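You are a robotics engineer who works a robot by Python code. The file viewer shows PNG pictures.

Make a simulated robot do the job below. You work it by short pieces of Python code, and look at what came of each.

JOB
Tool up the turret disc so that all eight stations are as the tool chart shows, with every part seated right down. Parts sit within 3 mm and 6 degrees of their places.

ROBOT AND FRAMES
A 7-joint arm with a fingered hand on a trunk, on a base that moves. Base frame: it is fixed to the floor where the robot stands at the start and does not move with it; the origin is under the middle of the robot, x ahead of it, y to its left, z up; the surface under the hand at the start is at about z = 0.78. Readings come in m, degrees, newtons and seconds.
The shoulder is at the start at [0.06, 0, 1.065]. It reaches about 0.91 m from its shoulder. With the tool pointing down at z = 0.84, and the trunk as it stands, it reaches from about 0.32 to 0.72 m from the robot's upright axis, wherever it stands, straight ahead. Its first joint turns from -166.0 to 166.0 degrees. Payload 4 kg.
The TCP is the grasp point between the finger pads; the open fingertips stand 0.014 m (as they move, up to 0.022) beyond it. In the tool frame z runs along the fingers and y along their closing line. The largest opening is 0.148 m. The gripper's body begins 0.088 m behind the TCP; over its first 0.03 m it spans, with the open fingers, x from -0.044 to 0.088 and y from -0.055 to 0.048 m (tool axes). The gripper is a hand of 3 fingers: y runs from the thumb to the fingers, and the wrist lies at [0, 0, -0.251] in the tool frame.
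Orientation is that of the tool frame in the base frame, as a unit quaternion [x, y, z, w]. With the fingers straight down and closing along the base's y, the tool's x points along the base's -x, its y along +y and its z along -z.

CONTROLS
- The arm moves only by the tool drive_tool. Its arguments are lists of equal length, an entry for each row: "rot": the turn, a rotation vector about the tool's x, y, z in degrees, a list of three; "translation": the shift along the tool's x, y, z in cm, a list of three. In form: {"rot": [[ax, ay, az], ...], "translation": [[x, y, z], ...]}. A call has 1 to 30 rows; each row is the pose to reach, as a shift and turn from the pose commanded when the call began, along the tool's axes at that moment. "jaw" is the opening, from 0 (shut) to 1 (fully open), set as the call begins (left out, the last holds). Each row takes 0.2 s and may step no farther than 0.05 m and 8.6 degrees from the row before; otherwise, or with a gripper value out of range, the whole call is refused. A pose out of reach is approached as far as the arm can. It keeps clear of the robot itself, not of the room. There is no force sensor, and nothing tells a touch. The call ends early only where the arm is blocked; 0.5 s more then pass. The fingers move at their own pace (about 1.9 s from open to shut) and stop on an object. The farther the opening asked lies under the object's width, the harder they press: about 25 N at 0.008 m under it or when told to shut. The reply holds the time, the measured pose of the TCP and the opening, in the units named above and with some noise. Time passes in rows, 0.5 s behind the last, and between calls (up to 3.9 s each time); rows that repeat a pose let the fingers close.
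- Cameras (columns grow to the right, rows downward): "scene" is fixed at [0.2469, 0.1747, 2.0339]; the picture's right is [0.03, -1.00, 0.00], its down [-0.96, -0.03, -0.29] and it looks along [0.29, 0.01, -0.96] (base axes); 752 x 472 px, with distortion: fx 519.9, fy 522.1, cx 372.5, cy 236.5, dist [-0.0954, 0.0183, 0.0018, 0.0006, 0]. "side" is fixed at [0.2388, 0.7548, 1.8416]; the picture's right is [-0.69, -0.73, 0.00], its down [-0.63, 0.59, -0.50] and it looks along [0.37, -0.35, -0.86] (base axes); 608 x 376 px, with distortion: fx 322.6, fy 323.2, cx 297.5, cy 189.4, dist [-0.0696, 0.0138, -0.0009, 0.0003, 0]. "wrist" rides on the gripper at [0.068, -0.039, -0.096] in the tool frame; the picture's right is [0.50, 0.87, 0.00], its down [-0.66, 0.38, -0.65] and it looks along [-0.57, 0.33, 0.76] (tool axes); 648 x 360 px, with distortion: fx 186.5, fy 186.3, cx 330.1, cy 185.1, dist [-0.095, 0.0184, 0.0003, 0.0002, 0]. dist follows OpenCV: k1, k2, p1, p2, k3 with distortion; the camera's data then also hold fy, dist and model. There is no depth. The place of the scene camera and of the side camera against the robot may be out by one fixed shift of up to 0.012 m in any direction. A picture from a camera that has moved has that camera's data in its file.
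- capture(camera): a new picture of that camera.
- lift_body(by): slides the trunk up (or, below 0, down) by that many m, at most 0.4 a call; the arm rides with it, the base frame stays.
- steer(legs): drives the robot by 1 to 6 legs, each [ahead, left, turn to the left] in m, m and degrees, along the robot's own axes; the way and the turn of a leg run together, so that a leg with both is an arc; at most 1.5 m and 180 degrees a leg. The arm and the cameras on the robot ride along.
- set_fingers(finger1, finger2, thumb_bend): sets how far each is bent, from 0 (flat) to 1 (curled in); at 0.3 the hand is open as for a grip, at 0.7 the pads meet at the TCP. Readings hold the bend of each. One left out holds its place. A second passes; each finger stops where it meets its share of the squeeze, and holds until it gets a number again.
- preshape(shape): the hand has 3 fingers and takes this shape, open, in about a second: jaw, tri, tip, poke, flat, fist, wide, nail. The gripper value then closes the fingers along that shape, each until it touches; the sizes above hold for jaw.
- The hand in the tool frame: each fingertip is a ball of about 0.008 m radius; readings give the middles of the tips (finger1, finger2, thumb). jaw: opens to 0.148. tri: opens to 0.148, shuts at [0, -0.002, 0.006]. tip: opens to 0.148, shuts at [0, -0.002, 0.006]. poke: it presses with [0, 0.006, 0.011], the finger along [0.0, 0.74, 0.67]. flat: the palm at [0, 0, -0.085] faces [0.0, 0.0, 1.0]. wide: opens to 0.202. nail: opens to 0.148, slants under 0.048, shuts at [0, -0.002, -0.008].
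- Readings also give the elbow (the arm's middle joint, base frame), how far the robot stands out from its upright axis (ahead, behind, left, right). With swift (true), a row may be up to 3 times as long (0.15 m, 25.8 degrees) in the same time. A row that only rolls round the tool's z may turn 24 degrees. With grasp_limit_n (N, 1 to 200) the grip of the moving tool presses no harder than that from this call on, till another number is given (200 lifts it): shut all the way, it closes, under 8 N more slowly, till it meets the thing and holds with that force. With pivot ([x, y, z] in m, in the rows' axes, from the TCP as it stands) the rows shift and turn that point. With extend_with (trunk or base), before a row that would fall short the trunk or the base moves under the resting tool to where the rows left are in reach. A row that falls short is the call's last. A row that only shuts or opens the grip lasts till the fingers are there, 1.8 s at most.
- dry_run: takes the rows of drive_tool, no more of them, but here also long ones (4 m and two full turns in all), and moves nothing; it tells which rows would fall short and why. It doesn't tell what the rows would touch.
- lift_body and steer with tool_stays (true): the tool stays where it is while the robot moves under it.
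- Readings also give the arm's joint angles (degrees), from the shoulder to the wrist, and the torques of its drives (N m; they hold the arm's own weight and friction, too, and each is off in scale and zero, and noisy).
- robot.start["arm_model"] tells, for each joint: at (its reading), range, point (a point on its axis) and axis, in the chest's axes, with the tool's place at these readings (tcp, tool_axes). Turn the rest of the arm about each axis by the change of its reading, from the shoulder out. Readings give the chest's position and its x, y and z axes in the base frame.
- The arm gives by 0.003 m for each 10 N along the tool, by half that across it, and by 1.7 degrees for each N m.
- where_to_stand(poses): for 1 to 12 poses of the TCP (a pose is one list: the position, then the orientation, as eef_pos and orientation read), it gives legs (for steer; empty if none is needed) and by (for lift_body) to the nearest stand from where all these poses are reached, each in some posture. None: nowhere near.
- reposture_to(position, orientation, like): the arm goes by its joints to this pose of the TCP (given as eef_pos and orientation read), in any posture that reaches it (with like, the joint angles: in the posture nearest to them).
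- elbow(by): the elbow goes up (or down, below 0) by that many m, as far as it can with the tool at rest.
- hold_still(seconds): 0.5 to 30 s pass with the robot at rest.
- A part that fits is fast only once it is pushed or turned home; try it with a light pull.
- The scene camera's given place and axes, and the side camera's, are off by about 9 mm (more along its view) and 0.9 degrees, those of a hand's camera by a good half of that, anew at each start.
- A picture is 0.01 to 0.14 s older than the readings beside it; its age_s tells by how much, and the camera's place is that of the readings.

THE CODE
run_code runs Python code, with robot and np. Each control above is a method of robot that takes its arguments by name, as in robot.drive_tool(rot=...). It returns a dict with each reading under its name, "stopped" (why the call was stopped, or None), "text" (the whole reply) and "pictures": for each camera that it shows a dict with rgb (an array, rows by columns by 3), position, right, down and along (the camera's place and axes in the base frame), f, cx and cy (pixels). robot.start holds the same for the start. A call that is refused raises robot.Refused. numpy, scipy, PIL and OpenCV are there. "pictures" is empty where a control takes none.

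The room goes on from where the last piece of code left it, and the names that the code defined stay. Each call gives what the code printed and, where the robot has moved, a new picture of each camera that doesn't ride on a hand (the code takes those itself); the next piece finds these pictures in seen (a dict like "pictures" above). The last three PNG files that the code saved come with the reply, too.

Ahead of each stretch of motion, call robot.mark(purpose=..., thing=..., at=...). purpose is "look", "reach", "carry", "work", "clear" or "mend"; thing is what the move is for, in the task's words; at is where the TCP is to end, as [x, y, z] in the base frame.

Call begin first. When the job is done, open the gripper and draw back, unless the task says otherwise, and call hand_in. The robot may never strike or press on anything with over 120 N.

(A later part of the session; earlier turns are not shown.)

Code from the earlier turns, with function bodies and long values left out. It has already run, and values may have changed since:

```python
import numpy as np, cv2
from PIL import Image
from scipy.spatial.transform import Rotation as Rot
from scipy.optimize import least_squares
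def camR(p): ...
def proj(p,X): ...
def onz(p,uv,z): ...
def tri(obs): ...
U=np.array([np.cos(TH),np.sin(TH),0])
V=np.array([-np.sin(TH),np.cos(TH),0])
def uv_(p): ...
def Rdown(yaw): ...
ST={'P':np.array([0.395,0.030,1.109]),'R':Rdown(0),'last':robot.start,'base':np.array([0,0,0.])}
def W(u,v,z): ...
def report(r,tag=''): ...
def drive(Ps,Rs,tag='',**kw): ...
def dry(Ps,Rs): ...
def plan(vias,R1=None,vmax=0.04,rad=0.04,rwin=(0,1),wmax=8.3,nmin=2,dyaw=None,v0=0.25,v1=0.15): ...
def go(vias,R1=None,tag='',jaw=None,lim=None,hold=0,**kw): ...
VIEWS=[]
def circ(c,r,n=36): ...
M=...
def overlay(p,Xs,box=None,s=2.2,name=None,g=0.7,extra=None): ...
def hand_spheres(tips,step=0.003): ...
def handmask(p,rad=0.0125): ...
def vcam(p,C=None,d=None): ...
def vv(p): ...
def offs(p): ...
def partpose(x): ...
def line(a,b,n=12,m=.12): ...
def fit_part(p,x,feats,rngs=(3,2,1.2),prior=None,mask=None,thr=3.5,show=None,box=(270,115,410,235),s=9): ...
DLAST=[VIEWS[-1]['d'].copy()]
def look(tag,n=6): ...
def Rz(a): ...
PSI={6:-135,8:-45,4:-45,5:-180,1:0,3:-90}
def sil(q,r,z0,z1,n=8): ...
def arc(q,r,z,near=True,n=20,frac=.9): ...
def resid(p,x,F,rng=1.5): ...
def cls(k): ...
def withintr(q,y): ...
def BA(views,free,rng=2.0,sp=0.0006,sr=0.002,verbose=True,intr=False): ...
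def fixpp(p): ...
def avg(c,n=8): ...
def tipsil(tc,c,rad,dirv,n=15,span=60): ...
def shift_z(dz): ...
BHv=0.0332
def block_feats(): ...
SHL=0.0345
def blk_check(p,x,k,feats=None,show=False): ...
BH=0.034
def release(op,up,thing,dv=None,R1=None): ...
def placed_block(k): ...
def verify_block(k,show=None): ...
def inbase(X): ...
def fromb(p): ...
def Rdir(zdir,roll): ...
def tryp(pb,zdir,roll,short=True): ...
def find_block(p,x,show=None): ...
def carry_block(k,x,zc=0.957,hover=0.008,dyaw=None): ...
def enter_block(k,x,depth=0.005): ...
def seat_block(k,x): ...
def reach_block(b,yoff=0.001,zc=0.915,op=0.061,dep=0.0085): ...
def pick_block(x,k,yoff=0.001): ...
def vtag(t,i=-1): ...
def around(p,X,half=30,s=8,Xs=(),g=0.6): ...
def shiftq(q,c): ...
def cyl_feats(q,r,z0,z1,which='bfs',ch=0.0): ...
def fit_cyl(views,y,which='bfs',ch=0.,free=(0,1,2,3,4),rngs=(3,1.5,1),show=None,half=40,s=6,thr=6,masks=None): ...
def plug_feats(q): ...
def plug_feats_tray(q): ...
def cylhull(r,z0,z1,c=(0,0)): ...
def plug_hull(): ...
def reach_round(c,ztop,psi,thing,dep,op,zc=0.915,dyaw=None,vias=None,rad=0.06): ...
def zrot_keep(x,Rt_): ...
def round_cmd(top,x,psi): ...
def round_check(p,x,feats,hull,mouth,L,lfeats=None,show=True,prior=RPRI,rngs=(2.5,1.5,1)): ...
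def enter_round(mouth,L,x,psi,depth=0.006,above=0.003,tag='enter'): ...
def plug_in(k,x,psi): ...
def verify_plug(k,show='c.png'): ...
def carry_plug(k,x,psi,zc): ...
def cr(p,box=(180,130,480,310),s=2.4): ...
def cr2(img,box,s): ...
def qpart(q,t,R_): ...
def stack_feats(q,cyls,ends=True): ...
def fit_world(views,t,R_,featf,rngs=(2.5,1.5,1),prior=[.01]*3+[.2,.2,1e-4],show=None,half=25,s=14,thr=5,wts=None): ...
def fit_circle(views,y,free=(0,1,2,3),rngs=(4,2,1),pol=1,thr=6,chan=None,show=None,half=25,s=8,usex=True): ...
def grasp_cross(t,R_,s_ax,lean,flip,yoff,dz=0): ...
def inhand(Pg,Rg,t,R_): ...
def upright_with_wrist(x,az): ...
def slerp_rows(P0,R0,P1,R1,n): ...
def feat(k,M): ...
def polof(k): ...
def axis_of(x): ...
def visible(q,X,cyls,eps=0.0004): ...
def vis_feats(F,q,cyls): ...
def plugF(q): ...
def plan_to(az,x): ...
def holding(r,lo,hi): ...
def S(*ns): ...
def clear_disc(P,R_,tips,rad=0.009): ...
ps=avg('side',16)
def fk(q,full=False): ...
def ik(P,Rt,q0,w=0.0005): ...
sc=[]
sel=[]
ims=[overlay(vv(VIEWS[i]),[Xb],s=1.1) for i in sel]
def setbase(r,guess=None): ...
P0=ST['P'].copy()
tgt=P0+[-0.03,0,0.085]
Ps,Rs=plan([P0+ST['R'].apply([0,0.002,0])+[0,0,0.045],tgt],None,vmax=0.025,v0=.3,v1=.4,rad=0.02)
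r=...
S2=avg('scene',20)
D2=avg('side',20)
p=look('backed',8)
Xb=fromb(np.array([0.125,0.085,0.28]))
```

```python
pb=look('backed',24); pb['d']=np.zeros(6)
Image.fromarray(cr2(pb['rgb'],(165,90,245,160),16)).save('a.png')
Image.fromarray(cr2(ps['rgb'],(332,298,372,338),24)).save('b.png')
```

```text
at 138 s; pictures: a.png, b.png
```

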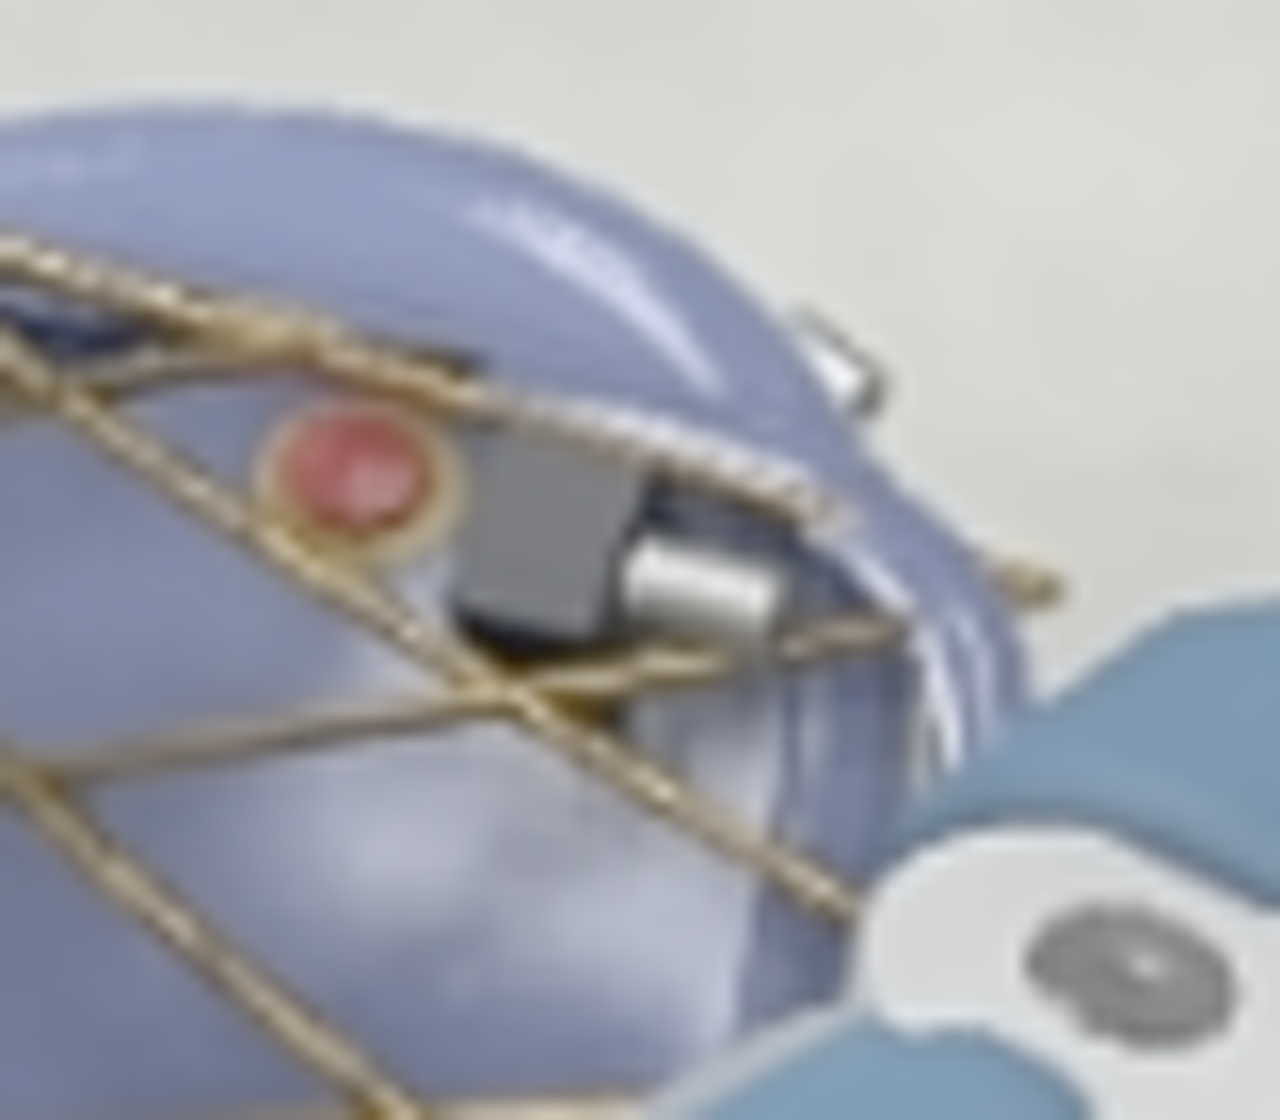

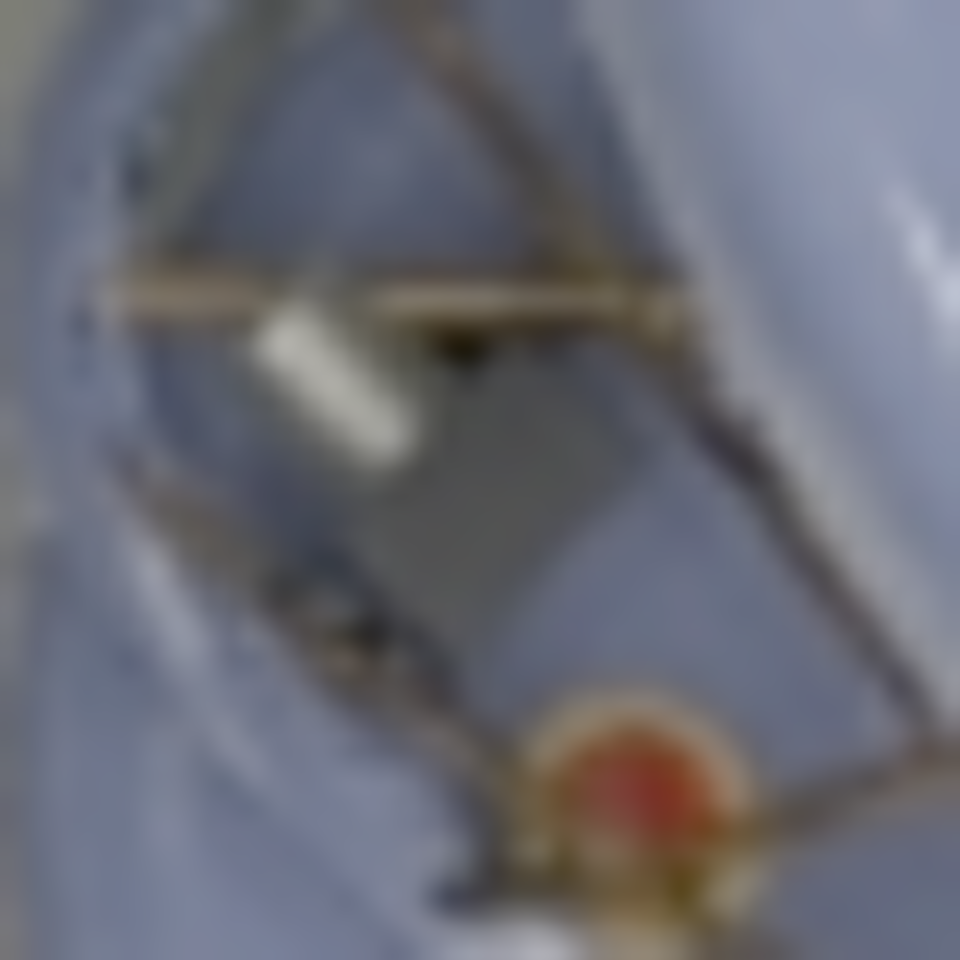

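```python
def cam_in_base(q,b):
    return qpart(q,np.array([b[0],b[1],0]),Rz(b[2]))
qa=cam_in_base(vcam(pb),ST['base']); qs_=cam_in_base(vcam(ps),np.array([0.1225,0.314,6.98]))
ua=lambda x,y:np.array([165+(x+.5)/16-.5,90+(y+.5)/16-.5]); ub=lambda x,y:np.array([332+(x+.5)/24-.5,298+(y+.5)/24-.5])
T_={}
for n,a,b in [('rr',(455,590),(650,455)),('fr',(595,635),(530,335)),('fl',(645,460),(345,520)),('rl',(500,415),(470,640)),('btn',(355,470),(640,795)),('shank',(700,590),(345,375))]:
    T_[n],e_=tri([(qa,ua(*a)),(qs_,ub(*b))]); print(n,np.round(T_[n],4),e_)
print(np.linalg.norm(T_['rr']-T_['rl']),np.linalg.norm(T_['fr']-T_['fl']),np.linalg.norm(T_['rr']-T_['fr']))
q0=np.array(ST['last']['joint angles'])
for trunk in (0,-0.05,-0.1,-0.15):
  for z in (0.40,0.34,0.28):
    q,e_=ik(np.array([0.125,0.085,z-1.065-trunk]),Rdown(0),[-40,110,0,90,0,-30,-130]); print(trunk,z,np.round(q),round(e_,4),np.round(fk(q,True)[2][3]+[0,0,1.065+trunk],3))
```

```text
rr [0.1115 0.0771 0.3102] [[-0.6, 0.0], [-0.4, -0.1]]
fr [0.1419 0.073  0.3071] [[-0.7, 0.1], [-0.5, -0.2]]
fl [0.1471 0.1215 0.3091] [[0.0, -0.0], [0.0, 0.0]]
rl [0.1159 0.1246 0.3132] [[0.3, -0.0], [0.2, 0.1]]
btn [0.0749 0.1206 0.2779] [[-0.0, 0.0], [-0.0, -0.0]]
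shank [0.1618 0.097  0.2935] [[0.1, -0.0], [0.1, 0.0]]
0.047743811052057536 0.04889116007470293 0.030794131550609533
0 0.4 [ -9. 115.  12. 112.  15. -49. -96.] 0.0 [0.344 0.054 0.889]
0 0.34 [-53. 118.   0.  99.   0. -37. -37.] 0.0674 [0.23  0.222 0.875]
0 0.28 [-53. 118.   0.  93.   0. -28. -37.] 0.5668 [0.23  0.222 0.875]
-0.05 0.4 [ -9. 109.  13. 123.  15. -53. -94.] 0.0 [0.362 0.057 0.872]
-0.05 0.34 [ -9. 117.  12. 110.  15. -48. -96.] 0.0 [0.34  0.053 0.833]
-0.05 0.28 [-53. 118.   0.  98.   0. -35. -37.] 0.1471 [0.23  0.222 0.825]
-0.1 0.4 [-10. 102.  14. 133.  17. -57. -93.] 0.0 [0.375 0.062 0.858]
-0.1 0.34 [ -9. 110.  13. 121.  15. -52. -95.] 0.0 [0.358 0.057 0.816]
-0.1 0.28 [ -9. 118.  12. 108.  14. -47. -96.] 0.0 [0.336 0.053 0.776]
-0.15 0.4 [-10.  96.  16. 142.  18. -59. -91.] 0.0 [0.384 0.068 0.846]
-0.15 0.34 [-10. 104.  14. 131.  16. -56. -93.] 0.0 [0.373 0.061 0.801]
-0.15 0.28 [ -9. 111.  13. 119.  15. -52. -95.] 0.0 [0.355 0.056 0.759]
at 138 s; pictures: none, as the robot has not moved
```

```python
print(M)
def Rb_(lean,yaw=-6): # hand over the deck, wrist leaning back by lean, in world axes
    return Rz(ST['base'][2]+yaw)*Rot.from_euler('y',-lean,degrees=True)*Rdown(0)
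print(Rb_(20,0).apply([0,0,1.]))
for lean in (0,10,20,30):
    for z in (0.39,0.30):
        t=dry([fromb(np.array([0.128,0.128,z]))],[Rb_(lean)]); print(lean,z,t.replace('\n',' | ')[:520]); print()
```

```text
{'dx': np.float64(0.633898217358035), 'dy': np.float64(0.21270459738540498), 'dz': np.float64(0.8447175714032192), 'dth': np.float64(7.048314654841842), 'R': np.float64(0.11491758907786934), 'rh': np.float64(0.015157886221202708), 'ap': np.float64(0.14973220652199626), 'hap': np.float64(0.09185926849768147), 'hz': np.float64(0.8568862815733106), 'bz': np.float64(0.8539483308891755), 'rb': np.float64(0.0123827862654711), 'ba': np.float64(0.02694092467385971), 'bb': np.float64(0.021926510672844974), 'pz': 0.832, 'rp': 0.0185, 'sz': 0.8143999999999999, 'rs': 0.016, 'b1x': np.float64(0.5505512228318801), 'b1y': np.float64(0.4792549940641911), 'b1t': np.float64(7.003858339823086), 'b2x': np.float64(0.4663632123689033), 'b2y': np.float64(0.46880392623192396), 'b2t': np.float64(7.159565768846501), 'b3x': np.float64(0.5400864633158878), 'b3y': np.float64(0.5635668143094427), 'b3t': np.float64(7.108400562590078), 'b4x': np.float64(0.4559939201659092), 'b4y': np.float64(0.5530627979262623), 'b4t': np.float64(7.000222066912196), 'b5x': np.float64(0.5297588487650362), 'b5y': np.float64(0.6477797023178554), 'b5t': np.float64(7.180821221073823), 'b6x': np.float64(0.4455533579850458), 'b6y': np.float64(0.63737817398722), 'b6t': np.float64(7.640806221614955), 'p1x': 0.6249, 'p1y': 0.5741, 'p2x': 0.6146, 'p2y': 0.6584, 'whitex': np.float64(0.8362598619930797), 'whitey': np.float64(-0.09719554690038784), 'orangex': np.float64(0.7498182828187525), 'orangey': np.float64(-0.0203759423554414), 'greenx': np.float64(1.1070901848127281), 'greeny': np.float64(-0.3259511718847273), 'yellowx':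 np.float64(0.9435101415574968), 'yellowy': np.float64(0.06486278227499238), 'redx': np.float64(0.5576592723093645), 'redy': np.float64(-0.40058409819640417), 'bluex': np.float64(0.8443949059075726), 'bluey': np.float64(0.71490421672343), 'BH': np.float64(0.03323998075232064), 'tz': np.float64(0.8100565978786846)}
[ 0.3395  0.0415 -0.9397]
0 0.39 every row is in reach | fingertips at the last pose, as now bent (base frame): [[-0.149, 0.414, 0.384], [-0.135, 0.414, 0.384], [-0.141, 0.354, 0.384]]

0 0.3 would fall short: row 1 (row 1: the arm would meet the robot's body; short by 0.043 m and 6.0 degrees; the last pose is in reach with the trunk moved by -0.05 m; with extend_with the robot looks for a place from which the rows are in reach) | fingertips at the last pose, as now bent (base frame): [[-0.149, 0.414, 0.294], [-0.135, 0.414, 0.294], [-0.141, 0.354, 0.294]]

10 0.39 would fall short: row 1 (row 1: the arm would meet the robot's body; short by 0.246 m and 39.0 degrees; another posture of the arm reaches the last pose; with extend_with the robot looks for a place from which the rows are in reach) | fingertips at the last pose, as now bent (base frame): [[-0.148, 0.414, 0.383], [-0.134, 0.414, 0.386], [-0.14, 0.354, 0.384]]

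10 0.3 would fall short: row 1 (row 1: the arm would meet the robot's body; short by 0.065 m and 10.0 degrees; the last pose is in reach with the trunk moved by -0.1 m; with extend_with the robot looks for a place from which the rows are in reach) | fingertips at the last pose, as now bent (base frame): [[-0.148, 0.414, 0.293], [-0.134, 0.414, 0.296], [-0.14, 0.354, 0.294]]

20 0.39 would fall short: row 1 (row 1: the arm would meet the robot's body; short by 0.413 m and 67.0 degrees; the last pose is in reach with the trunk moved by -0.05 m; with extend_with the robot looks for a place from which the rows are in reach) | fingertips at the last pose, as now bent (base frame): [[-0.146, 0.414, 0.382], [-0.133, 0.414, 0.387], [-0.139, 0.354, 0.385]]

20 0.3 would fall short: row 1 (row 1: the arm would meet the robot's body; short by 0.327 m and 48.0 degrees; the last pose is in reach with the trunk moved by -0.15 m; with extend_with the robot looks for a place from which the rows are in reach) | fingertips at the last pose, as now bent (base frame): [[-0.146, 0.414, 0.292], [-0.133, 0.414, 0.297], [-0.139, 0.354, 0.295]]

30 0.39 would fall short: row 1 (row 1: the arm would meet the robot's body; short by 0.43 m and 72.0 degrees; another posture of the arm reaches the last pose; with extend_with the robot looks for a place from which the rows are in reach) | fingertips at the last pose, as now bent (base frame): [[-0.145, 0.414, 0.382], [-0.133, 0.414, 0.389], [-0.138, 0.354, 0.385]]

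30 0.3 would fall short: row 1 (row 1: the arm would meet the robot's body; short by 0.373 m and 57.0 degrees; the last pose is in reach with the trunk moved by -0.1 m; with extend_with the robot looks for a place from which the rows are in reach) | fingertips at the last pose, as now bent (base frame): [[-0.145, 0.414, 0.292], [-0.133, 0.414, 0.299], [-0.138, 0.354, 0.295]]
at 138 s; pictures: scene, side
```

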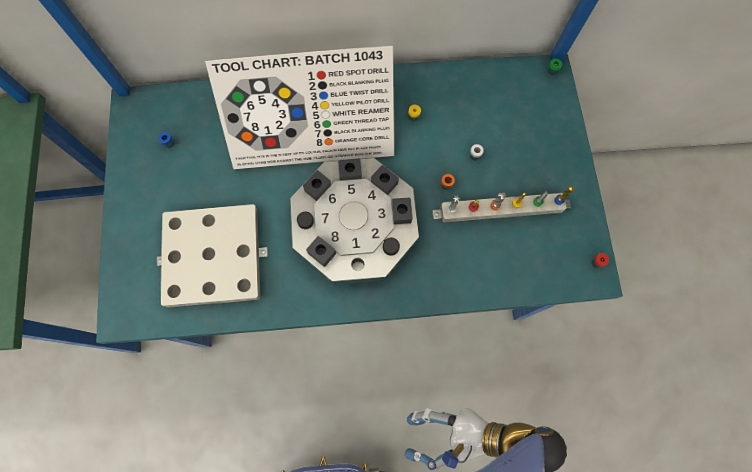

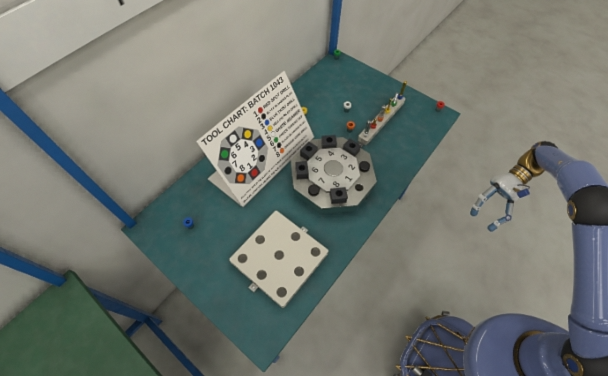

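```python
def trunk(): return 0.09-ST['last']['trunk travel left (down, up)'][1]
def chest(tr=None): return fromb(np.array([0,0,1.065+(trunk() if tr is None else tr)])),Rz(ST['base'][2])
def fkw(q,tr=None):
    c,Rc=chest(tr); P,R_=fk(q); return c+Rc.apply(P),Rc*R_
def ikw(P,R_,q0,tr=None,w=0.0005):
    c,Rc=chest(tr); return ik(Rc.inv().apply(P-c),Rc.inv()*R_,q0,w)
def jpath(qs,n):
    from scipy.interpolate import PchipInterpolator
    qs=np.array(qs,float); s=np.r_[0,np.cumsum(np.linalg.norm(np.diff(qs,axis=0),axis=1))]; f=PchipInterpolator(s/s[-1],qs)
    Q=f(np.arange(1,n+1)/n); o=[fkw(q) for q in Q]; return [a for a,b in o],[b for a,b in o],Q
q0=np.array(ST['last']['joint angles'])
for lean in (20,25,30):
  for z in (0.39,0.42):
    Ph=fromb(np.array([0.128,0.128,z])); Rh=Rb_(lean)
    for az in (-40,-60,-80):
        q,e_=ikw(Ph,Rh,[az,112,0,105,0,-40,-140])
        qm,_=ikw(fromb(np.array([0.30,0.30,0.52])),Rb_(5),[-50,100,0,90,0,-20,-140])
        Ps,Rs,Q=jpath([q0,[0,70,-5,100,-40,-50,10],qm,q],24); Ps[-1]=Ph; Rs[-1]=Rh
        try: t=dry(Ps,Rs).split('\n')[0]
        except Exception as ex: t=str(ex)
        print(lean,z,az,np.round(q),round(e_,3),t[:230])
print(np.round(qm))
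```

```text
20 0.39 -40 [-51. 118.  16. 105.  33. -63. -63.] 0.0 every row is in reach
20 0.39 -60 [-51. 118.  16. 105.  33. -63. -63.] 0.0 every row is in reach
20 0.39 -80 [-51. 118.  16. 105.  33. -63. -63.] 0.0 every row is in reach
20 0.42 -40 [-37. 118.  20. 111.  29. -72. -74.] 0.0 every row is in reach
20 0.42 -60 [-37. 118.  20. 111.  29. -72. -74.] 0.0 every row is in reach
20 0.42 -80 [-37. 118.  20. 111.  29. -72. -74.] 0.0 every row is in reach
25 0.39 -40 [-62. 118.  16. 102.  40. -63. -57.] 0.0 every row is in reach
25 0.39 -60 [-62. 118.  16. 102.  40. -63. -57.] 0.0 every row is in reach
25 0.39 -80 [-62. 118.  16. 102.  40. -63. -57.] 0.0 every row is in reach
25 0.42 -40 [-48. 118.  20. 109.  35. -73. -67.] 0.0 every row is in reach
25 0.42 -60 [-48. 118.  20. 109.  35. -73. -67.] 0.0 every row is in reach
25 0.42 -80 [-48. 118.  20. 109.  35. -73. -67.] 0.0 every row is in reach
30 0.39 -40 [-74. 118.  15.  99.  49. -61. -52.] 0.0 every row is in reach
30 0.39 -60 [-74. 118.  15.  99.  49. -61. -52.] 0.0 every row is in reach
30 0.39 -80 [-74. 118.  15.  99.  49. -61. -52.] 0.0 every row is in reach
30 0.42 -40 [-59. 118.  20. 106.  43. -73. -61.] 0.0 every row is in reach
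30 0.42 -60 [-59. 118.  20. 106.  43. -73. -61.] 0.0 every row is in reach
30 0.42 -80 [-59. 118.  20. 106.  43. -73. -61.] 0.0 every row is in reach
[-53.  79.   1. 101.  62.  -6. -92.]
at 138 s; pictures: scene, side
```

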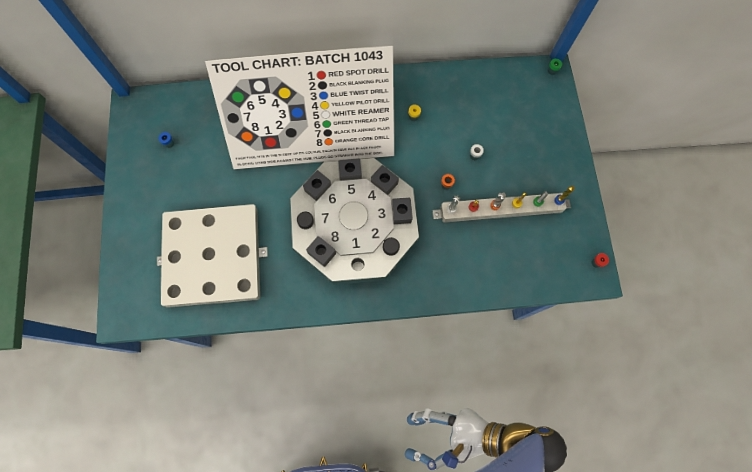

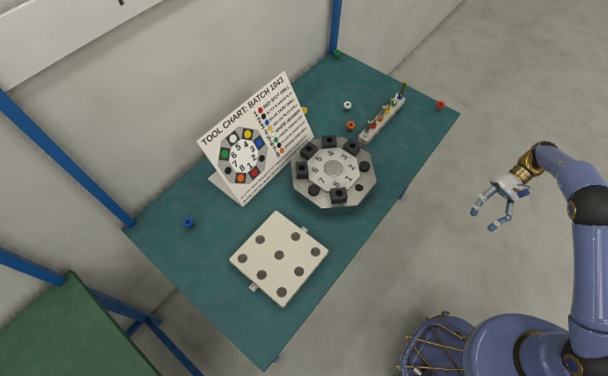

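```python
def resample(Ps,Rs,vmax=0.04,wmax=8.0,v0=.25,v1=.15):
    Ps=np.array([ST['P']]+list(Ps)); Rs=[ST['R']]+list(Rs)
    dl=np.linalg.norm(np.diff(Ps,axis=0),axis=1); da=np.array([np.degrees((b*a.inv()).magnitude()) for a,b in zip(Rs[:-1],Rs[1:])])
    c=np.maximum(dl/vmax,da/wmax)+1e-9; s=np.r_[0,np.cumsum(c)]; L=s[-1]; m=(s[1:]+s[:-1])/2
    sp=np.minimum(1,np.minimum(np.sqrt(v0**2+0.6*m),np.sqrt(v1**2+0.36*(L-m)))); T=np.r_[0,np.cumsum(c/sp)]
    n=max(2,int(np.ceil(T[-1]))); ii=np.interp(np.arange(1,n+1)/n*T[-1],T,np.arange(len(Ps))); oP=[];oR=[]
    for x in ii:
        i=min(int(x),len(Ps)-2); f=x-i; oP.append(Ps[i]+(Ps[i+1]-Ps[i])*f); oR.append(Rot.from_rotvec((Rs[i+1]*Rs[i].inv()).as_rotvec()*f)*Rs[i])
    return oP,oR
def jrows(qs,Pend,Rend,**kw):
    Ps,Rs,Q=jpath(qs,200); P0,R0=fkw(qs[0]); dP0=ST['P']-P0; dR0=(ST['R']*R0.inv()).as_rotvec(); dP1=Pend-Ps[-1]; dR1=(Rend*Rs[-1].inv()).as_rotvec()
    f=np.arange(1,201)/200
    Ps=[p+dP0*(1-a)+dP1*a for p,a in zip(Ps,f)]; Rs=[Rot.from_rotvec(dR0*(1-a)+dR1*a)*r for r,a in zip(Rs,f)]
    return (*resample(Ps,Rs,**kw),Q)
def run_rows(Ps,Rs,tag,**k):
    n=int(np.ceil(len(Ps)/30)); cuts=np.linspace(0,len(Ps),n+1).round().astype(int)
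    for a,b in zip(cuts[:-1],cuts[1:]):
        r=drive(Ps[a:b],Rs[a:b],tag,**k); k={}
        if r['stopped']: break
    return r
def dry_all(Ps,Rs):
    ii=np.unique(np.linspace(0,len(Ps)-1,min(30,len(Ps))).round().astype(int)); return dry([Ps[i] for i in ii],[Rs[i] for i in ii]).split('\n')[0]
LEAN=27
Ph=fromb(np.array([0.128+0.01,0.132,0.40])); Rh=Rb_(LEAN)
qh,_=ikw(Ph,Rh,[-70,112,10,100,45,-60,-55])
Ps,Rs,Q=jrows([q0,[5,62,-12,98,-60,-65,45],[-40,88,3,102,10,-48,-25],qh],Ph,Rh,vmax=0.045,wmax=8.2)
print(len(Ps),np.round(qh)); print(dry_all(Ps,Rs))
for q in Q[::20]:
    P_,R_,J=fk(q,True); print(np.round(q),'tcp',np.round(P_+[0,0,1.065],3),'wrist',np.round(J[5]+[0,0,1.065],3),'elbow',np.round(J[3]+[0,0,1.065],3))
```

```text
33 [-69. 115.  13. 103.  45. -59. -52.]
every row is in reach
[  39.   49.  -27.   84. -128. -104.  115.] tcp [ 0.41  -0.25   0.957] wrist [ 0.353 -0.452  1.095] elbow [ 0.262 -0.188  1.262]
[  31.   51.  -23.   89. -110.  -92.   97.] tcp [ 0.517 -0.192  0.923] wrist [ 0.414 -0.385  1.047] elbow [ 0.294 -0.16   1.25 ]
[ 23.  54. -19.  93. -93. -81.  79.] tcp [ 0.602 -0.121  0.89 ] wrist [ 0.463 -0.301  0.997] elbow [ 0.326 -0.126  1.233]
[ 14.  58. -16.  96. -76. -71.  61.] tcp [ 0.657 -0.041  0.852] wrist [ 0.495 -0.206  0.948] elbow [ 0.353 -0.082  1.213]
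[  4.  62. -12.  98. -58. -64.  43.] tcp [0.683 0.047 0.808] wrist [ 0.508 -0.105  0.902] elbow [ 0.374 -0.03   1.189]
[ -6.  67.  -8. 100. -40. -58.  25.] tcp [0.675 0.135 0.749] wrist [ 0.495 -0.001  0.857] elbow [0.383 0.031 1.161]
[-18.  74.  -4. 101. -22. -53.   6.] tcp [0.624 0.217 0.672] wrist [0.451 0.096 0.808] elbow [0.378 0.098 1.125]
[-30.  81.  -0. 101.  -5. -49. -12.] tcp [0.528 0.277 0.586] wrist [0.376 0.176 0.758] elbow [0.354 0.167 1.082]
[-42.  90.   4. 102.  13. -48. -27.] tcp [0.399 0.299 0.505] wrist [0.273 0.223 0.708] elbow [0.309 0.227 1.032]
[-56. 101.   9. 103.  29. -52. -41.] tcp [0.251 0.253 0.434] wrist [0.143 0.216 0.657] elbow [0.238 0.269 0.964]
at 138 s; pictures: scene, side
```

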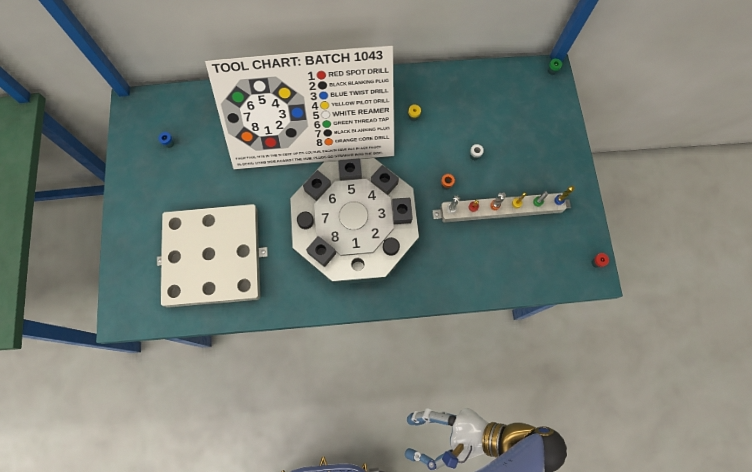

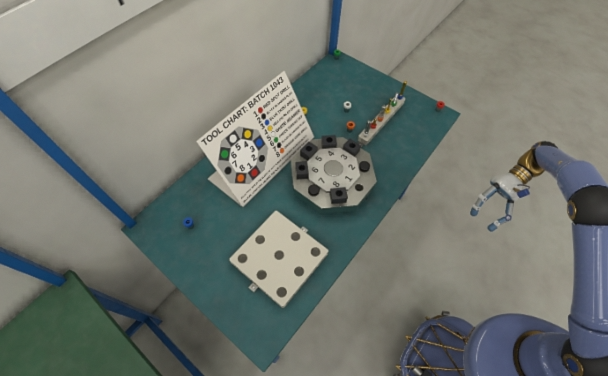

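```python
def hand_pts(tips=None):
    tips=tips or ST['last']['fingertips']
    body=np.array([[x,y,z] for x in(-0.044,0.088) for y in(-0.055,0.048) for z in(-0.088,-0.135)])
    return np.vstack([hand_spheres(tips),body,[[0,0,-0.25]]])
Ps,Rs,Q=jrows([q0,[12,70,-14,116,-72,-62,55],[-35,92,2,114,0,-45,-15],qh],Ph,Rh,vmax=0.045,wmax=8.2)
print(len(Ps),np.round(qh)); print(dry_all(Ps,Rs))
for q in Q[::20]:
    P_,R_,J=fk(q,True); print(np.round(q),'tcp',np.round(P_+[0,0,1.065],3),'wrist',np.round(J[5]+[0,0,1.065],3),'elbow',np.round(J[3]+[0,0,1.065],3))
X=np.vstack([P_+R_.apply(hand_pts()) for P_,R_ in zip(Ps,Rs)]); print('max u',(X@U).max(),'max v',(X@V).max(),'min z',X[:,2].min())
```

```text
25 [-69. 115.  13. 103.  45. -59. -52.]
every row is in reach
[  39.   49.  -28.   84. -128. -104.  115.] tcp [ 0.407 -0.249  0.954] wrist [ 0.351 -0.452  1.091] elbow [ 0.263 -0.188  1.261]
[  33.   55.  -24.   98. -113.  -89.   98.] tcp [ 0.458 -0.176  0.857] wrist [ 0.366 -0.373  0.982] elbow [ 0.3   -0.173  1.23 ]
[ 25.  61. -20. 108. -97. -76.  81.] tcp [ 0.474 -0.098  0.769] wrist [ 0.366 -0.28   0.903] elbow [ 0.336 -0.145  1.198]
[ 17.  67. -16. 115. -81. -66.  64.] tcp [ 0.469 -0.028  0.694] wrist [ 0.362 -0.191  0.851] elbow [ 0.367 -0.104  1.165]
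[  7.  73. -12. 116. -64. -59.  47.] tcp [0.47  0.031 0.636] wrist [ 0.366 -0.112  0.813] elbow [ 0.388 -0.05   1.132]
[ -4.  78.  -8. 116. -46. -53.  28.] tcp [0.455 0.092 0.583] wrist [ 0.358 -0.028  0.781] elbow [0.396 0.018 1.101]
[-16.  83.  -4. 115. -27. -48.  10.] tcp [0.41  0.148 0.535] wrist [0.327 0.053 0.752] elbow [0.386 0.093 1.069]
[-29.  89.   0. 114.  -8. -45.  -8.] tcp [0.338 0.186 0.491] wrist [0.27  0.119 0.723] elbow [0.354 0.165 1.034]
[-42.  96.   4. 113.  10. -46. -24.] tcp [0.254 0.195 0.452] wrist [0.193 0.158 0.693] elbow [0.302 0.225 0.992]
[-56. 105.   9. 109.  28. -51. -39.] tcp [0.185 0.179 0.419] wrist [0.107 0.168 0.656] elbow [0.232 0.264 0.941]
max u 0.2665897174542056 max v 0.5664914752508576 min z 0.39150616607153027
at 138 s; pictures: scene, side
```

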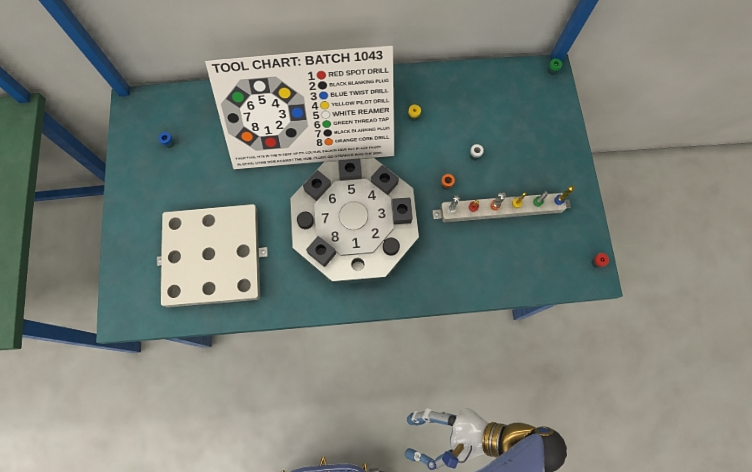

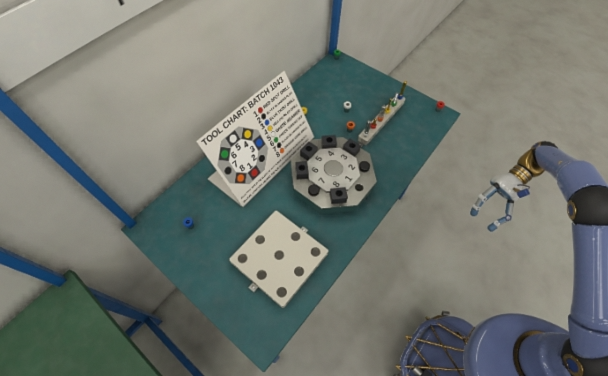

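```python
robot.mark(purpose='mend',thing='holder block dropped on the base deck',at=fromb(np.array([0.128,0.128,0.30])).tolist())
r=run_rows(Ps,Rs,'over deck',grasp_limit_n=200); print(r['fingertips'],r['bend'],r['chest position'])
DLAST[0]=np.zeros(6)
pd1=look('over deck',10)
overlay(vv(pd1),[fromb(np.array([T_[k] for k in T_]))],s=2.2,name='a.png')
```

```text
over deck t 143.8 pos [-0.1318  0.4133  0.4008] err mm [ 1.2 -2.3  0.8] deg [-0.21  0.04 -0.08] open 0.0461 stopped None
   q [-92.5, 111.3, 4.7, 104.1, 49.0, -43.2, -32.1] tq [0.79, -10.99, -0.67, 2.91, 0.24, -0.26, 0.01] trunk [-0.501, 0.089]
[[0.0071, 0.0037, 0.0054], [-0.0073, 0.0038, 0.0053], [0.0006, -0.0563, 0.006]] [0.7, 0.7, 0.44] [-0.2531, 0.2685, 1.0632]
at 144 s; pictures: scene, side, a.png
```

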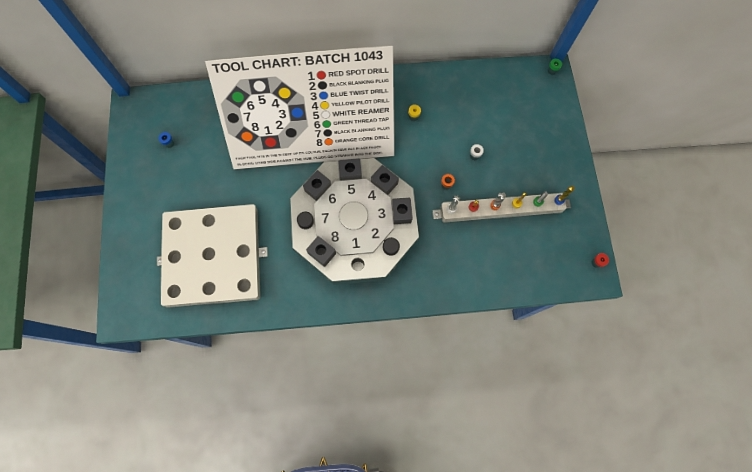

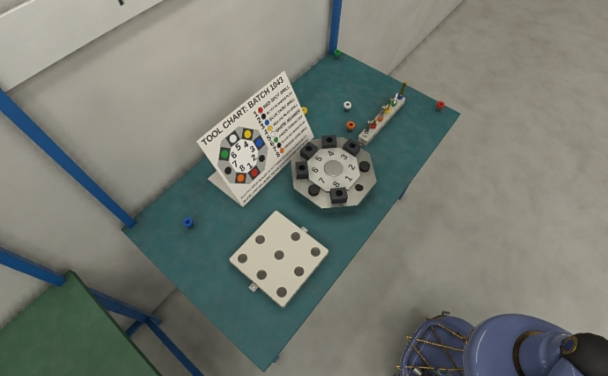

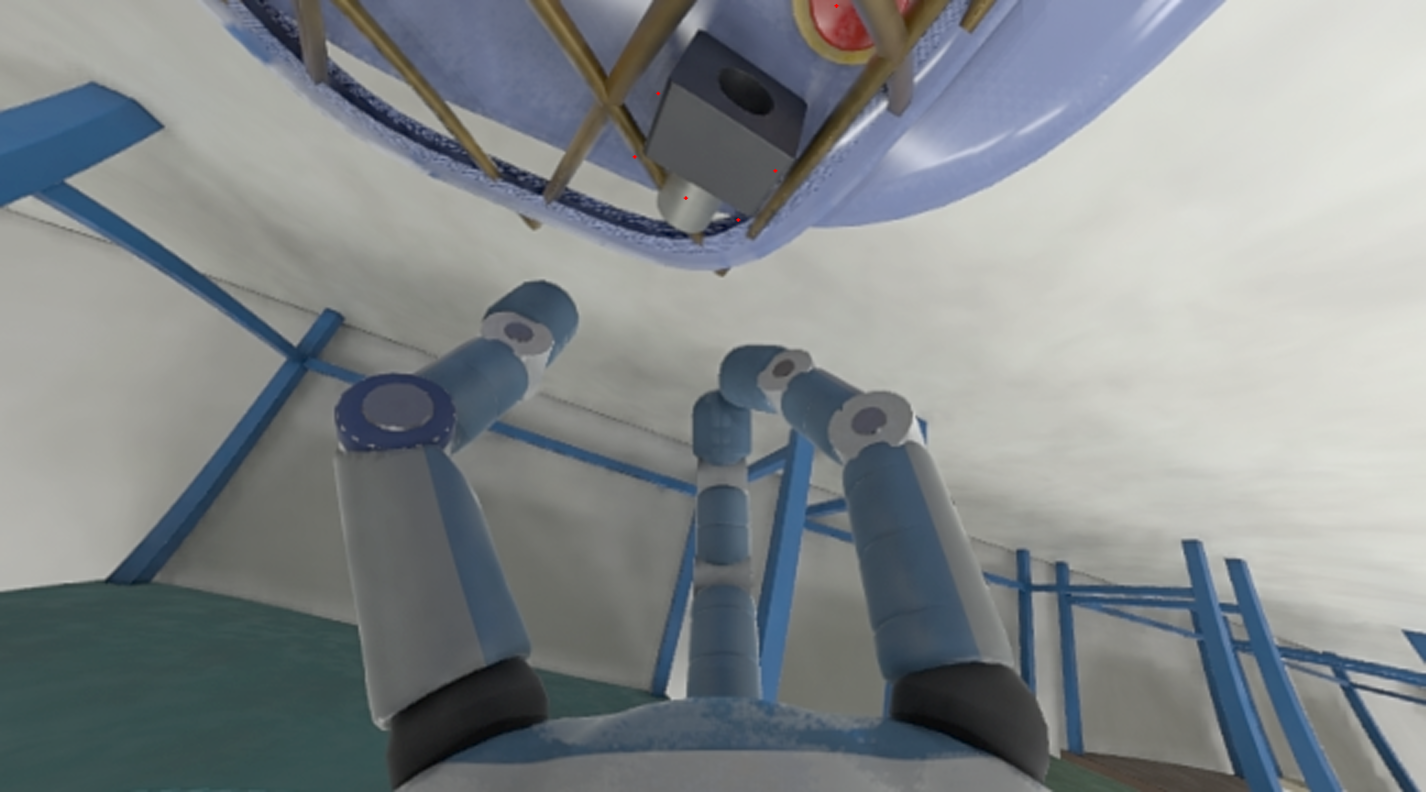

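```python
print(BH,BHv,SHL,PSI); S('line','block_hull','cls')
def boxF(q,shank=True):
    a,b,h=0.0269,0.0219,BHv; c=q['position']; F={}
    vis={'x+':c[0]>a,'x-':c[0]<-a,'y+':c[1]>b,'y-':c[1]<-b,'z+':c[2]>0,'z-':c[2]<-h}
    for sx in '+-':
        for sy in '+-':
            x=a if sx=='+' else -a; y=b if sy=='+' else -b
            if vis['x'+sx] or vis['y'+sy]: F['v'+sx+sy]=(*line([x,y,0],[x,y,-h],10),0)
    for sz,z in(('+',0),('-',-h)):
        for s_ in '+-':
            sg=1 if s_=='+' else -1
            if vis['z'+sz] or vis['x'+s_]: F['x'+s_+sz]=(*line([sg*a,-b,z],[sg*a,b,z],12),0)
            if vis['z'+sz] or vis['y'+s_]: F['y'+s_+sz]=(*line([-a,sg*b,z],[a,sg*b,z],14),0)
    if vis['z+']: F['bore']=(*circ([0,0,0],0.0124,36),0)
    if shank:
        G={'e':(*arc(q,0.0142,-BH-SHL+0.0005,c[2]>-BH-SHL,16,.9),0)}
        for i,s_ in enumerate(sil(q,0.0145,-BH-SHL,-BH,10)): G['s%d'%i]=(*s_,0)
        for k,f in G.items():
            X=f[0]; d=c-X; Y=X[:,None]+d[:,None]*np.linspace(0,1,300)[None,:,None]
            ok=~((abs(Y[...,0])<a+.001)&(abs(Y[...,1])<b+.001)&(Y[...,2]<.001)&(Y[...,2]>-h-.001)).any(1)
            if ok.any(): F[k]=(X[ok],f[1][ok],0)
    return F
Rl=Rz(ST['base'][2]-6)*Rot.from_matrix(np.c_[[0,1.,0],[0,0,-1.],[-1.,0,0]])
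# first guess from picked corners
q=vv(pd1); cor={(-0.0269,-0.0219,0):(672,82),(0.0269,-0.0219,0):(797,160),(0.0269,-0.0219,-BHv):(752,221),(-0.0269,-0.0219,-BHv):(645,152),(-0.0269,0.0219,0):(702,30),(0.0269,0.0219,0):(807,102)}
Xc=np.array(list(cor)); uvc=(np.array(list(cor.values()))+.5)/2.2-.5; t0=fromb(np.array([0.114,0.101,0.288]))
s_=least_squares(lambda y:(proj(q,t0+y[:3]+(Rot.from_rotvec(y[3:])*Rl).apply(Xc))-uvc).ravel(),np.zeros(6)); print(s_.x,np.abs(s_.fun).max())
tb,Rbk=t0+s_.x[:3],Rot.from_rotvec(s_.x[3:])*Rl
tb,Rbk=fit_world([pd1],tb,Rbk,boxF,prior=[.01]*3+[.2]*3,show='a.png',half=55,s=10,thr=3.5)
print(inbase(tb),np.round((Rz(-ST['base'][2])*Rbk).as_matrix(),3))
```

```text
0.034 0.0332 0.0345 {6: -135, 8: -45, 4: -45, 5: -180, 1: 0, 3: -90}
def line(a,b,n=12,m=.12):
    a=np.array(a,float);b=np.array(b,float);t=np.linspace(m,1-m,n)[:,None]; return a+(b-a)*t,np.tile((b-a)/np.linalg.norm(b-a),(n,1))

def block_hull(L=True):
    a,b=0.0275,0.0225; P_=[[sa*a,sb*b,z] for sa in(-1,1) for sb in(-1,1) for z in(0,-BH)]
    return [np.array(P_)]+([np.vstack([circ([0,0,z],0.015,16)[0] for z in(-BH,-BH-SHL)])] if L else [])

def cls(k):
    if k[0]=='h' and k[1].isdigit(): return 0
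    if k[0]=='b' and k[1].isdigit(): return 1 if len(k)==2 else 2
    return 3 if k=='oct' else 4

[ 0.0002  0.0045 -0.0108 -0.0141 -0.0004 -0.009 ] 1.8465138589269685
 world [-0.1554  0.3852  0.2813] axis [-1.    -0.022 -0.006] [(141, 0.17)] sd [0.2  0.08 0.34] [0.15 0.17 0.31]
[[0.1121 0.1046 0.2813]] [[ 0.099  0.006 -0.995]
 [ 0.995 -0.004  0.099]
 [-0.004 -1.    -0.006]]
at 144 s; pictures: a.png
```

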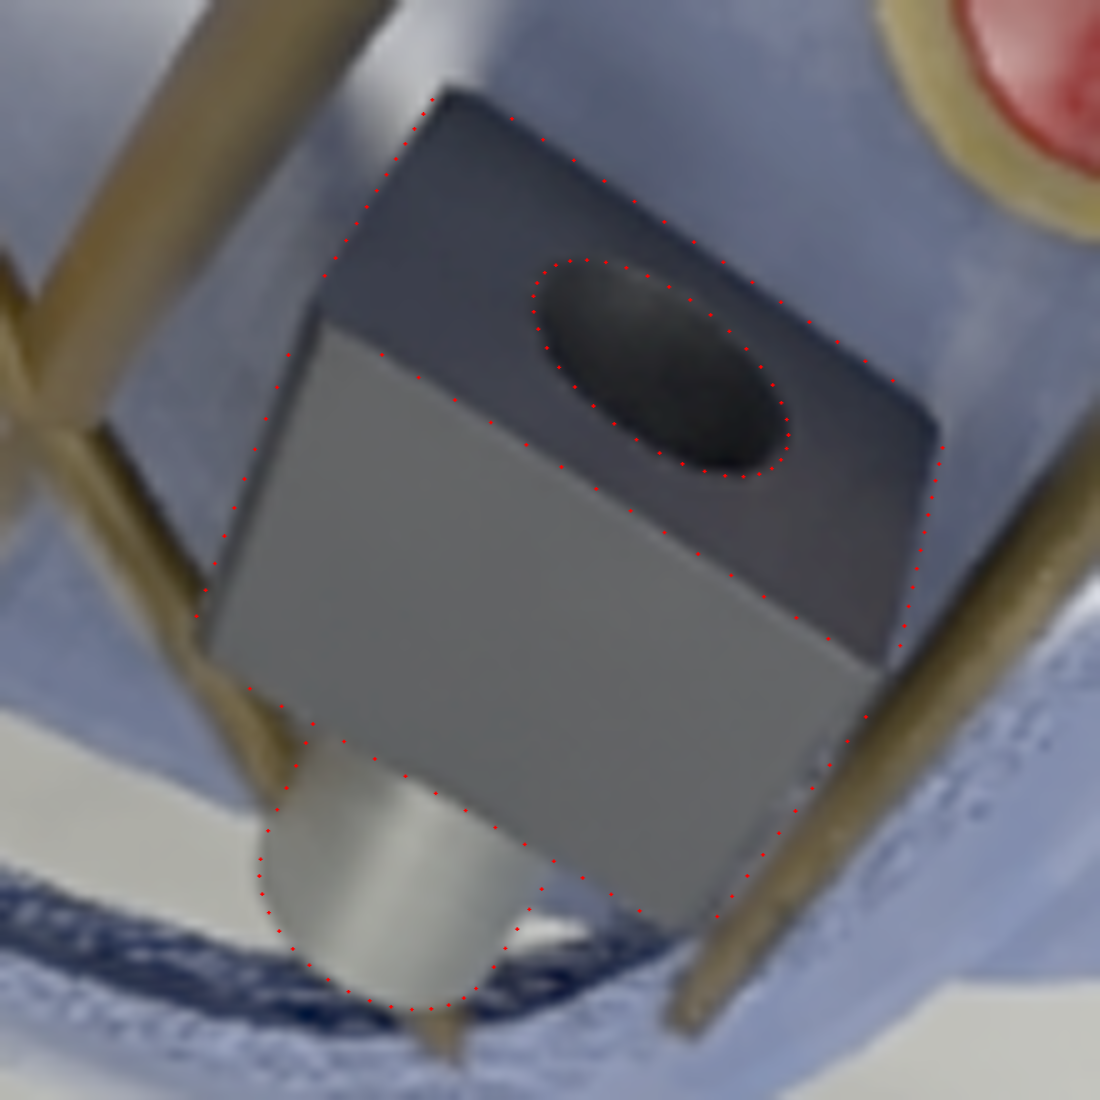

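```python
qd=cam_in_base(vcam(pd1),ST['base']); ud=lambda x,y:(np.array([x,y])+.5)/2.2-.5
for n,d_,a,b in [('rope end 1',(752,237),(835,520),(120,460)),('rope end 2',(697,240),(905,625),(110,290)),('btn',(850,0),(355,470),(640,795))]:
    X,e_=tri([(qd,ud(*d_)),(qa,ua(*a)),(qs_,ub(*b))]); print(n,np.round(X,4),e_)
for z in (0.27,0.28,0.29):
    print(z,'rim outer',np.round(onz(qd,np.array([ud(870,165),ud(820,225),ud(760,262)]),z)[:,:2],3).tolist(),'side',np.round(onz(qs_,np.array([ub(200,690),ub(330,820),ub(130,560)]),z)[:,:2],3).tolist())
def deck_grasp(tb,Rbk,lean,sdown=0.016,up=0.008,gap=0.004):
    Rg=Rbk*Rot.from_matrix(np.c_[[0,0,1.],[1.,0,0],[0,1.,0]])*Rot.from_euler('y',-lean,degrees=True)
    c=tb+Rbk.apply([0.027,-up,-sdown])   # point on the left face between the two finger tips
    return c-Rg.apply([0,0.0065-0.005-gap,0.006]),Rg
Pg,Rg=deck_grasp(tb,Rbk,LEAN); print(np.degrees((Rg*ST['R'].inv()).as_rotvec()),inbase(Pg),inbase(ST['P']))
tips=[[0.013,0.0075,0.006],[-0.013,0.0075,0.006],[0,-0.075,0.006]]
print(np.round(Rbk.inv().apply(Pg+Rg.apply(tips)-tb)*1000,1))
C=inbase(Pg+Rg.apply(hand_spheres(tips))); print('to button',np.linalg.norm(C-T_['btn'],axis=1).min(),'min z',C[:,2].min())
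print(dry([Pg+[0,0,0.10]],[Rg]))
```

```text
rope end 1 [0.1848 0.1347 0.2733] [[-2.3, -0.8], [0.3, -0.3], [0.0, 0.5]]
rope end 2 [0.2058 0.1091 0.2711] [[-1.1, -0.6], [0.2, -0.2], [0.0, 0.2]]
btn [0.0738 0.1221 0.2755] [[-3.5, 0.5], [-0.1, -0.1], [-0.1, 0.5]]
0.27 rim outer [[0.12, 0.167], [0.16, 0.166], [0.202, 0.15]] side [[0.15, 0.156], [0.117, 0.159], [0.174, 0.146]]
0.28 rim outer [[0.114, 0.164], [0.153, 0.163], [0.192, 0.148]] side [[0.15, 0.158], [0.117, 0.161], [0.174, 0.147]]
0.29 rim outer [[0.109, 0.16], [0.145, 0.159], [0.183, 0.145]] side [[0.15, 0.16], [0.118, 0.163], [0.174, 0.149]]
[-0.2057 -0.3692  0.3044] [[0.1282 0.1327 0.2946]] [[0.138 0.132 0.4  ]]
[[ 37.   -2.1  -4.4]
 [ 37.  -13.9 -27.6]
 [-45.5  -8.  -16. ]]
to button 0.04224528246006652 min z 0.28330962802358445
every row is in reach
fingertips at the last pose, as now bent (base frame): [[-0.146, 0.418, 0.386], [-0.133, 0.419, 0.393], [-0.138, 0.358, 0.39]]
at 144 s; pictures: scene, side
```

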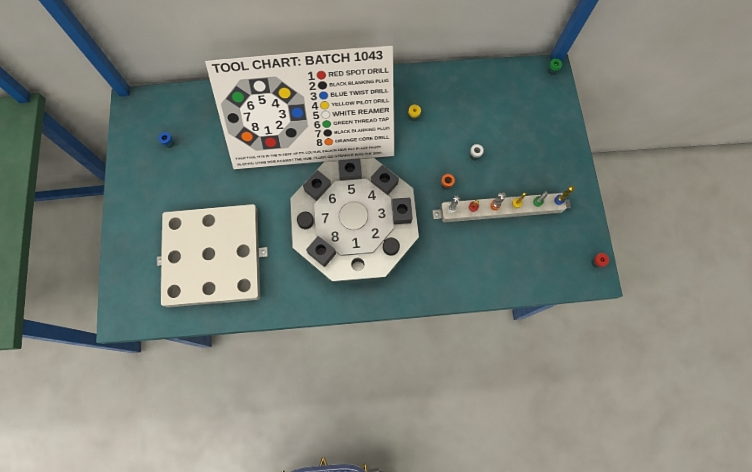

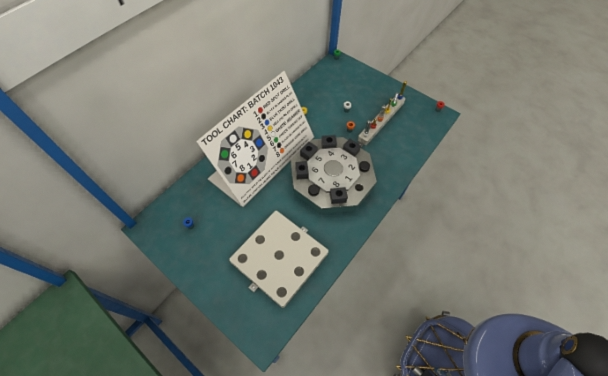

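```python
def lift(by,tag='trunk'):
    t0=trunk(); r=robot.lift_body(by=float(by)); ST['P']=ST['P']+[0,0,by]; report(r,tag)
    if r['stopped']: print(r['text'])
    return r
Pg,Rg=deck_grasp(tb,Rbk,LEAN,sdown=0.017,up=0.009,gap=0.003)
robot.mark(purpose='mend',thing='holder block dropped on the base deck',at=Pg.tolist())
r=robot.set_fingers(finger1=0.665,finger2=0.665,thumb_bend=0.35); report(r,'shape'); print(r['fingertips'])
r=go([Pg+[0,0,0.10]],Rg,'line up',vmax=0.015,v0=.6,v1=.5)
r=lift(-0.10)
pd2=look('pre deck',10)
xk=fit_part(pd2,inhand(Pg,Rg,tb,Rbk),boxF,(3,1.5,1),mask=handmask(pd2,0.009),show='a.png',box=(240,80,420,230),s=7)
t_,R_=partpose(xk); print('tips in block frame',np.round(R_.inv().apply(np.array(r['fingertips'])-t_)*1000,1))
```

```text
shape t 145.3 pos [-0.1321  0.4135  0.4005] err mm [ 0.9 -2.1  0.5] deg [-0.21  0.04 -0.08] open 0.0694 stopped None
   q [-92.6, 111.2, 4.8, 104.0, 49.3, -43.1, -32.2] tq [0.21, -11.0, -0.2, 2.89, 0.22, -0.31, 0.0] trunk [-0.501, 0.089]
[[0.0131, 0.008, 0.0052], [-0.0125, 0.0066, 0.0059], [-0.0002, -0.0755, 0.0059]]
line up t 146.2 pos [-0.1405  0.4136  0.3954] err mm [ 1.3 -0.5 -0.3] deg [ 0.14 -0.06  0.  ] open 0.0694 stopped None
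   q [-94.0, 112.0, 5.8, 102.6, 51.4, -43.3, -33.4] tq [0.65, -11.42, -0.29, 3.36, 0.15, -0.24, 0.06] trunk [-0.501, 0.089]
trunk t 148.0 pos [-0.1407  0.4127  0.2968] err mm [ 1.1 -1.4  1.1] deg [0.14 0.07 0.  ] open 0.0694 stopped None
   q [-94.1, 112.4, 5.7, 102.2, 51.4, -43.1, -33.4] tq [0.11, -11.08, -0.14, 2.74, 0.24, -0.23, -0.02] trunk [-0.401, 0.189]
 in hand mm [ 18.8  -29.26   7.92] deg [ -0.39 -63.3   -0.03] n 79 med 0.13 sd [0.17 0.08 0.23] [0.37 0.13 0.23]
tips in block frame [[ 37.3  -4.9  -4.1]
 [ 35.8 -15.8 -27.3]
 [-46.3 -10.5 -15.8]]
at 148 s; pictures: scene, side, a.png
```

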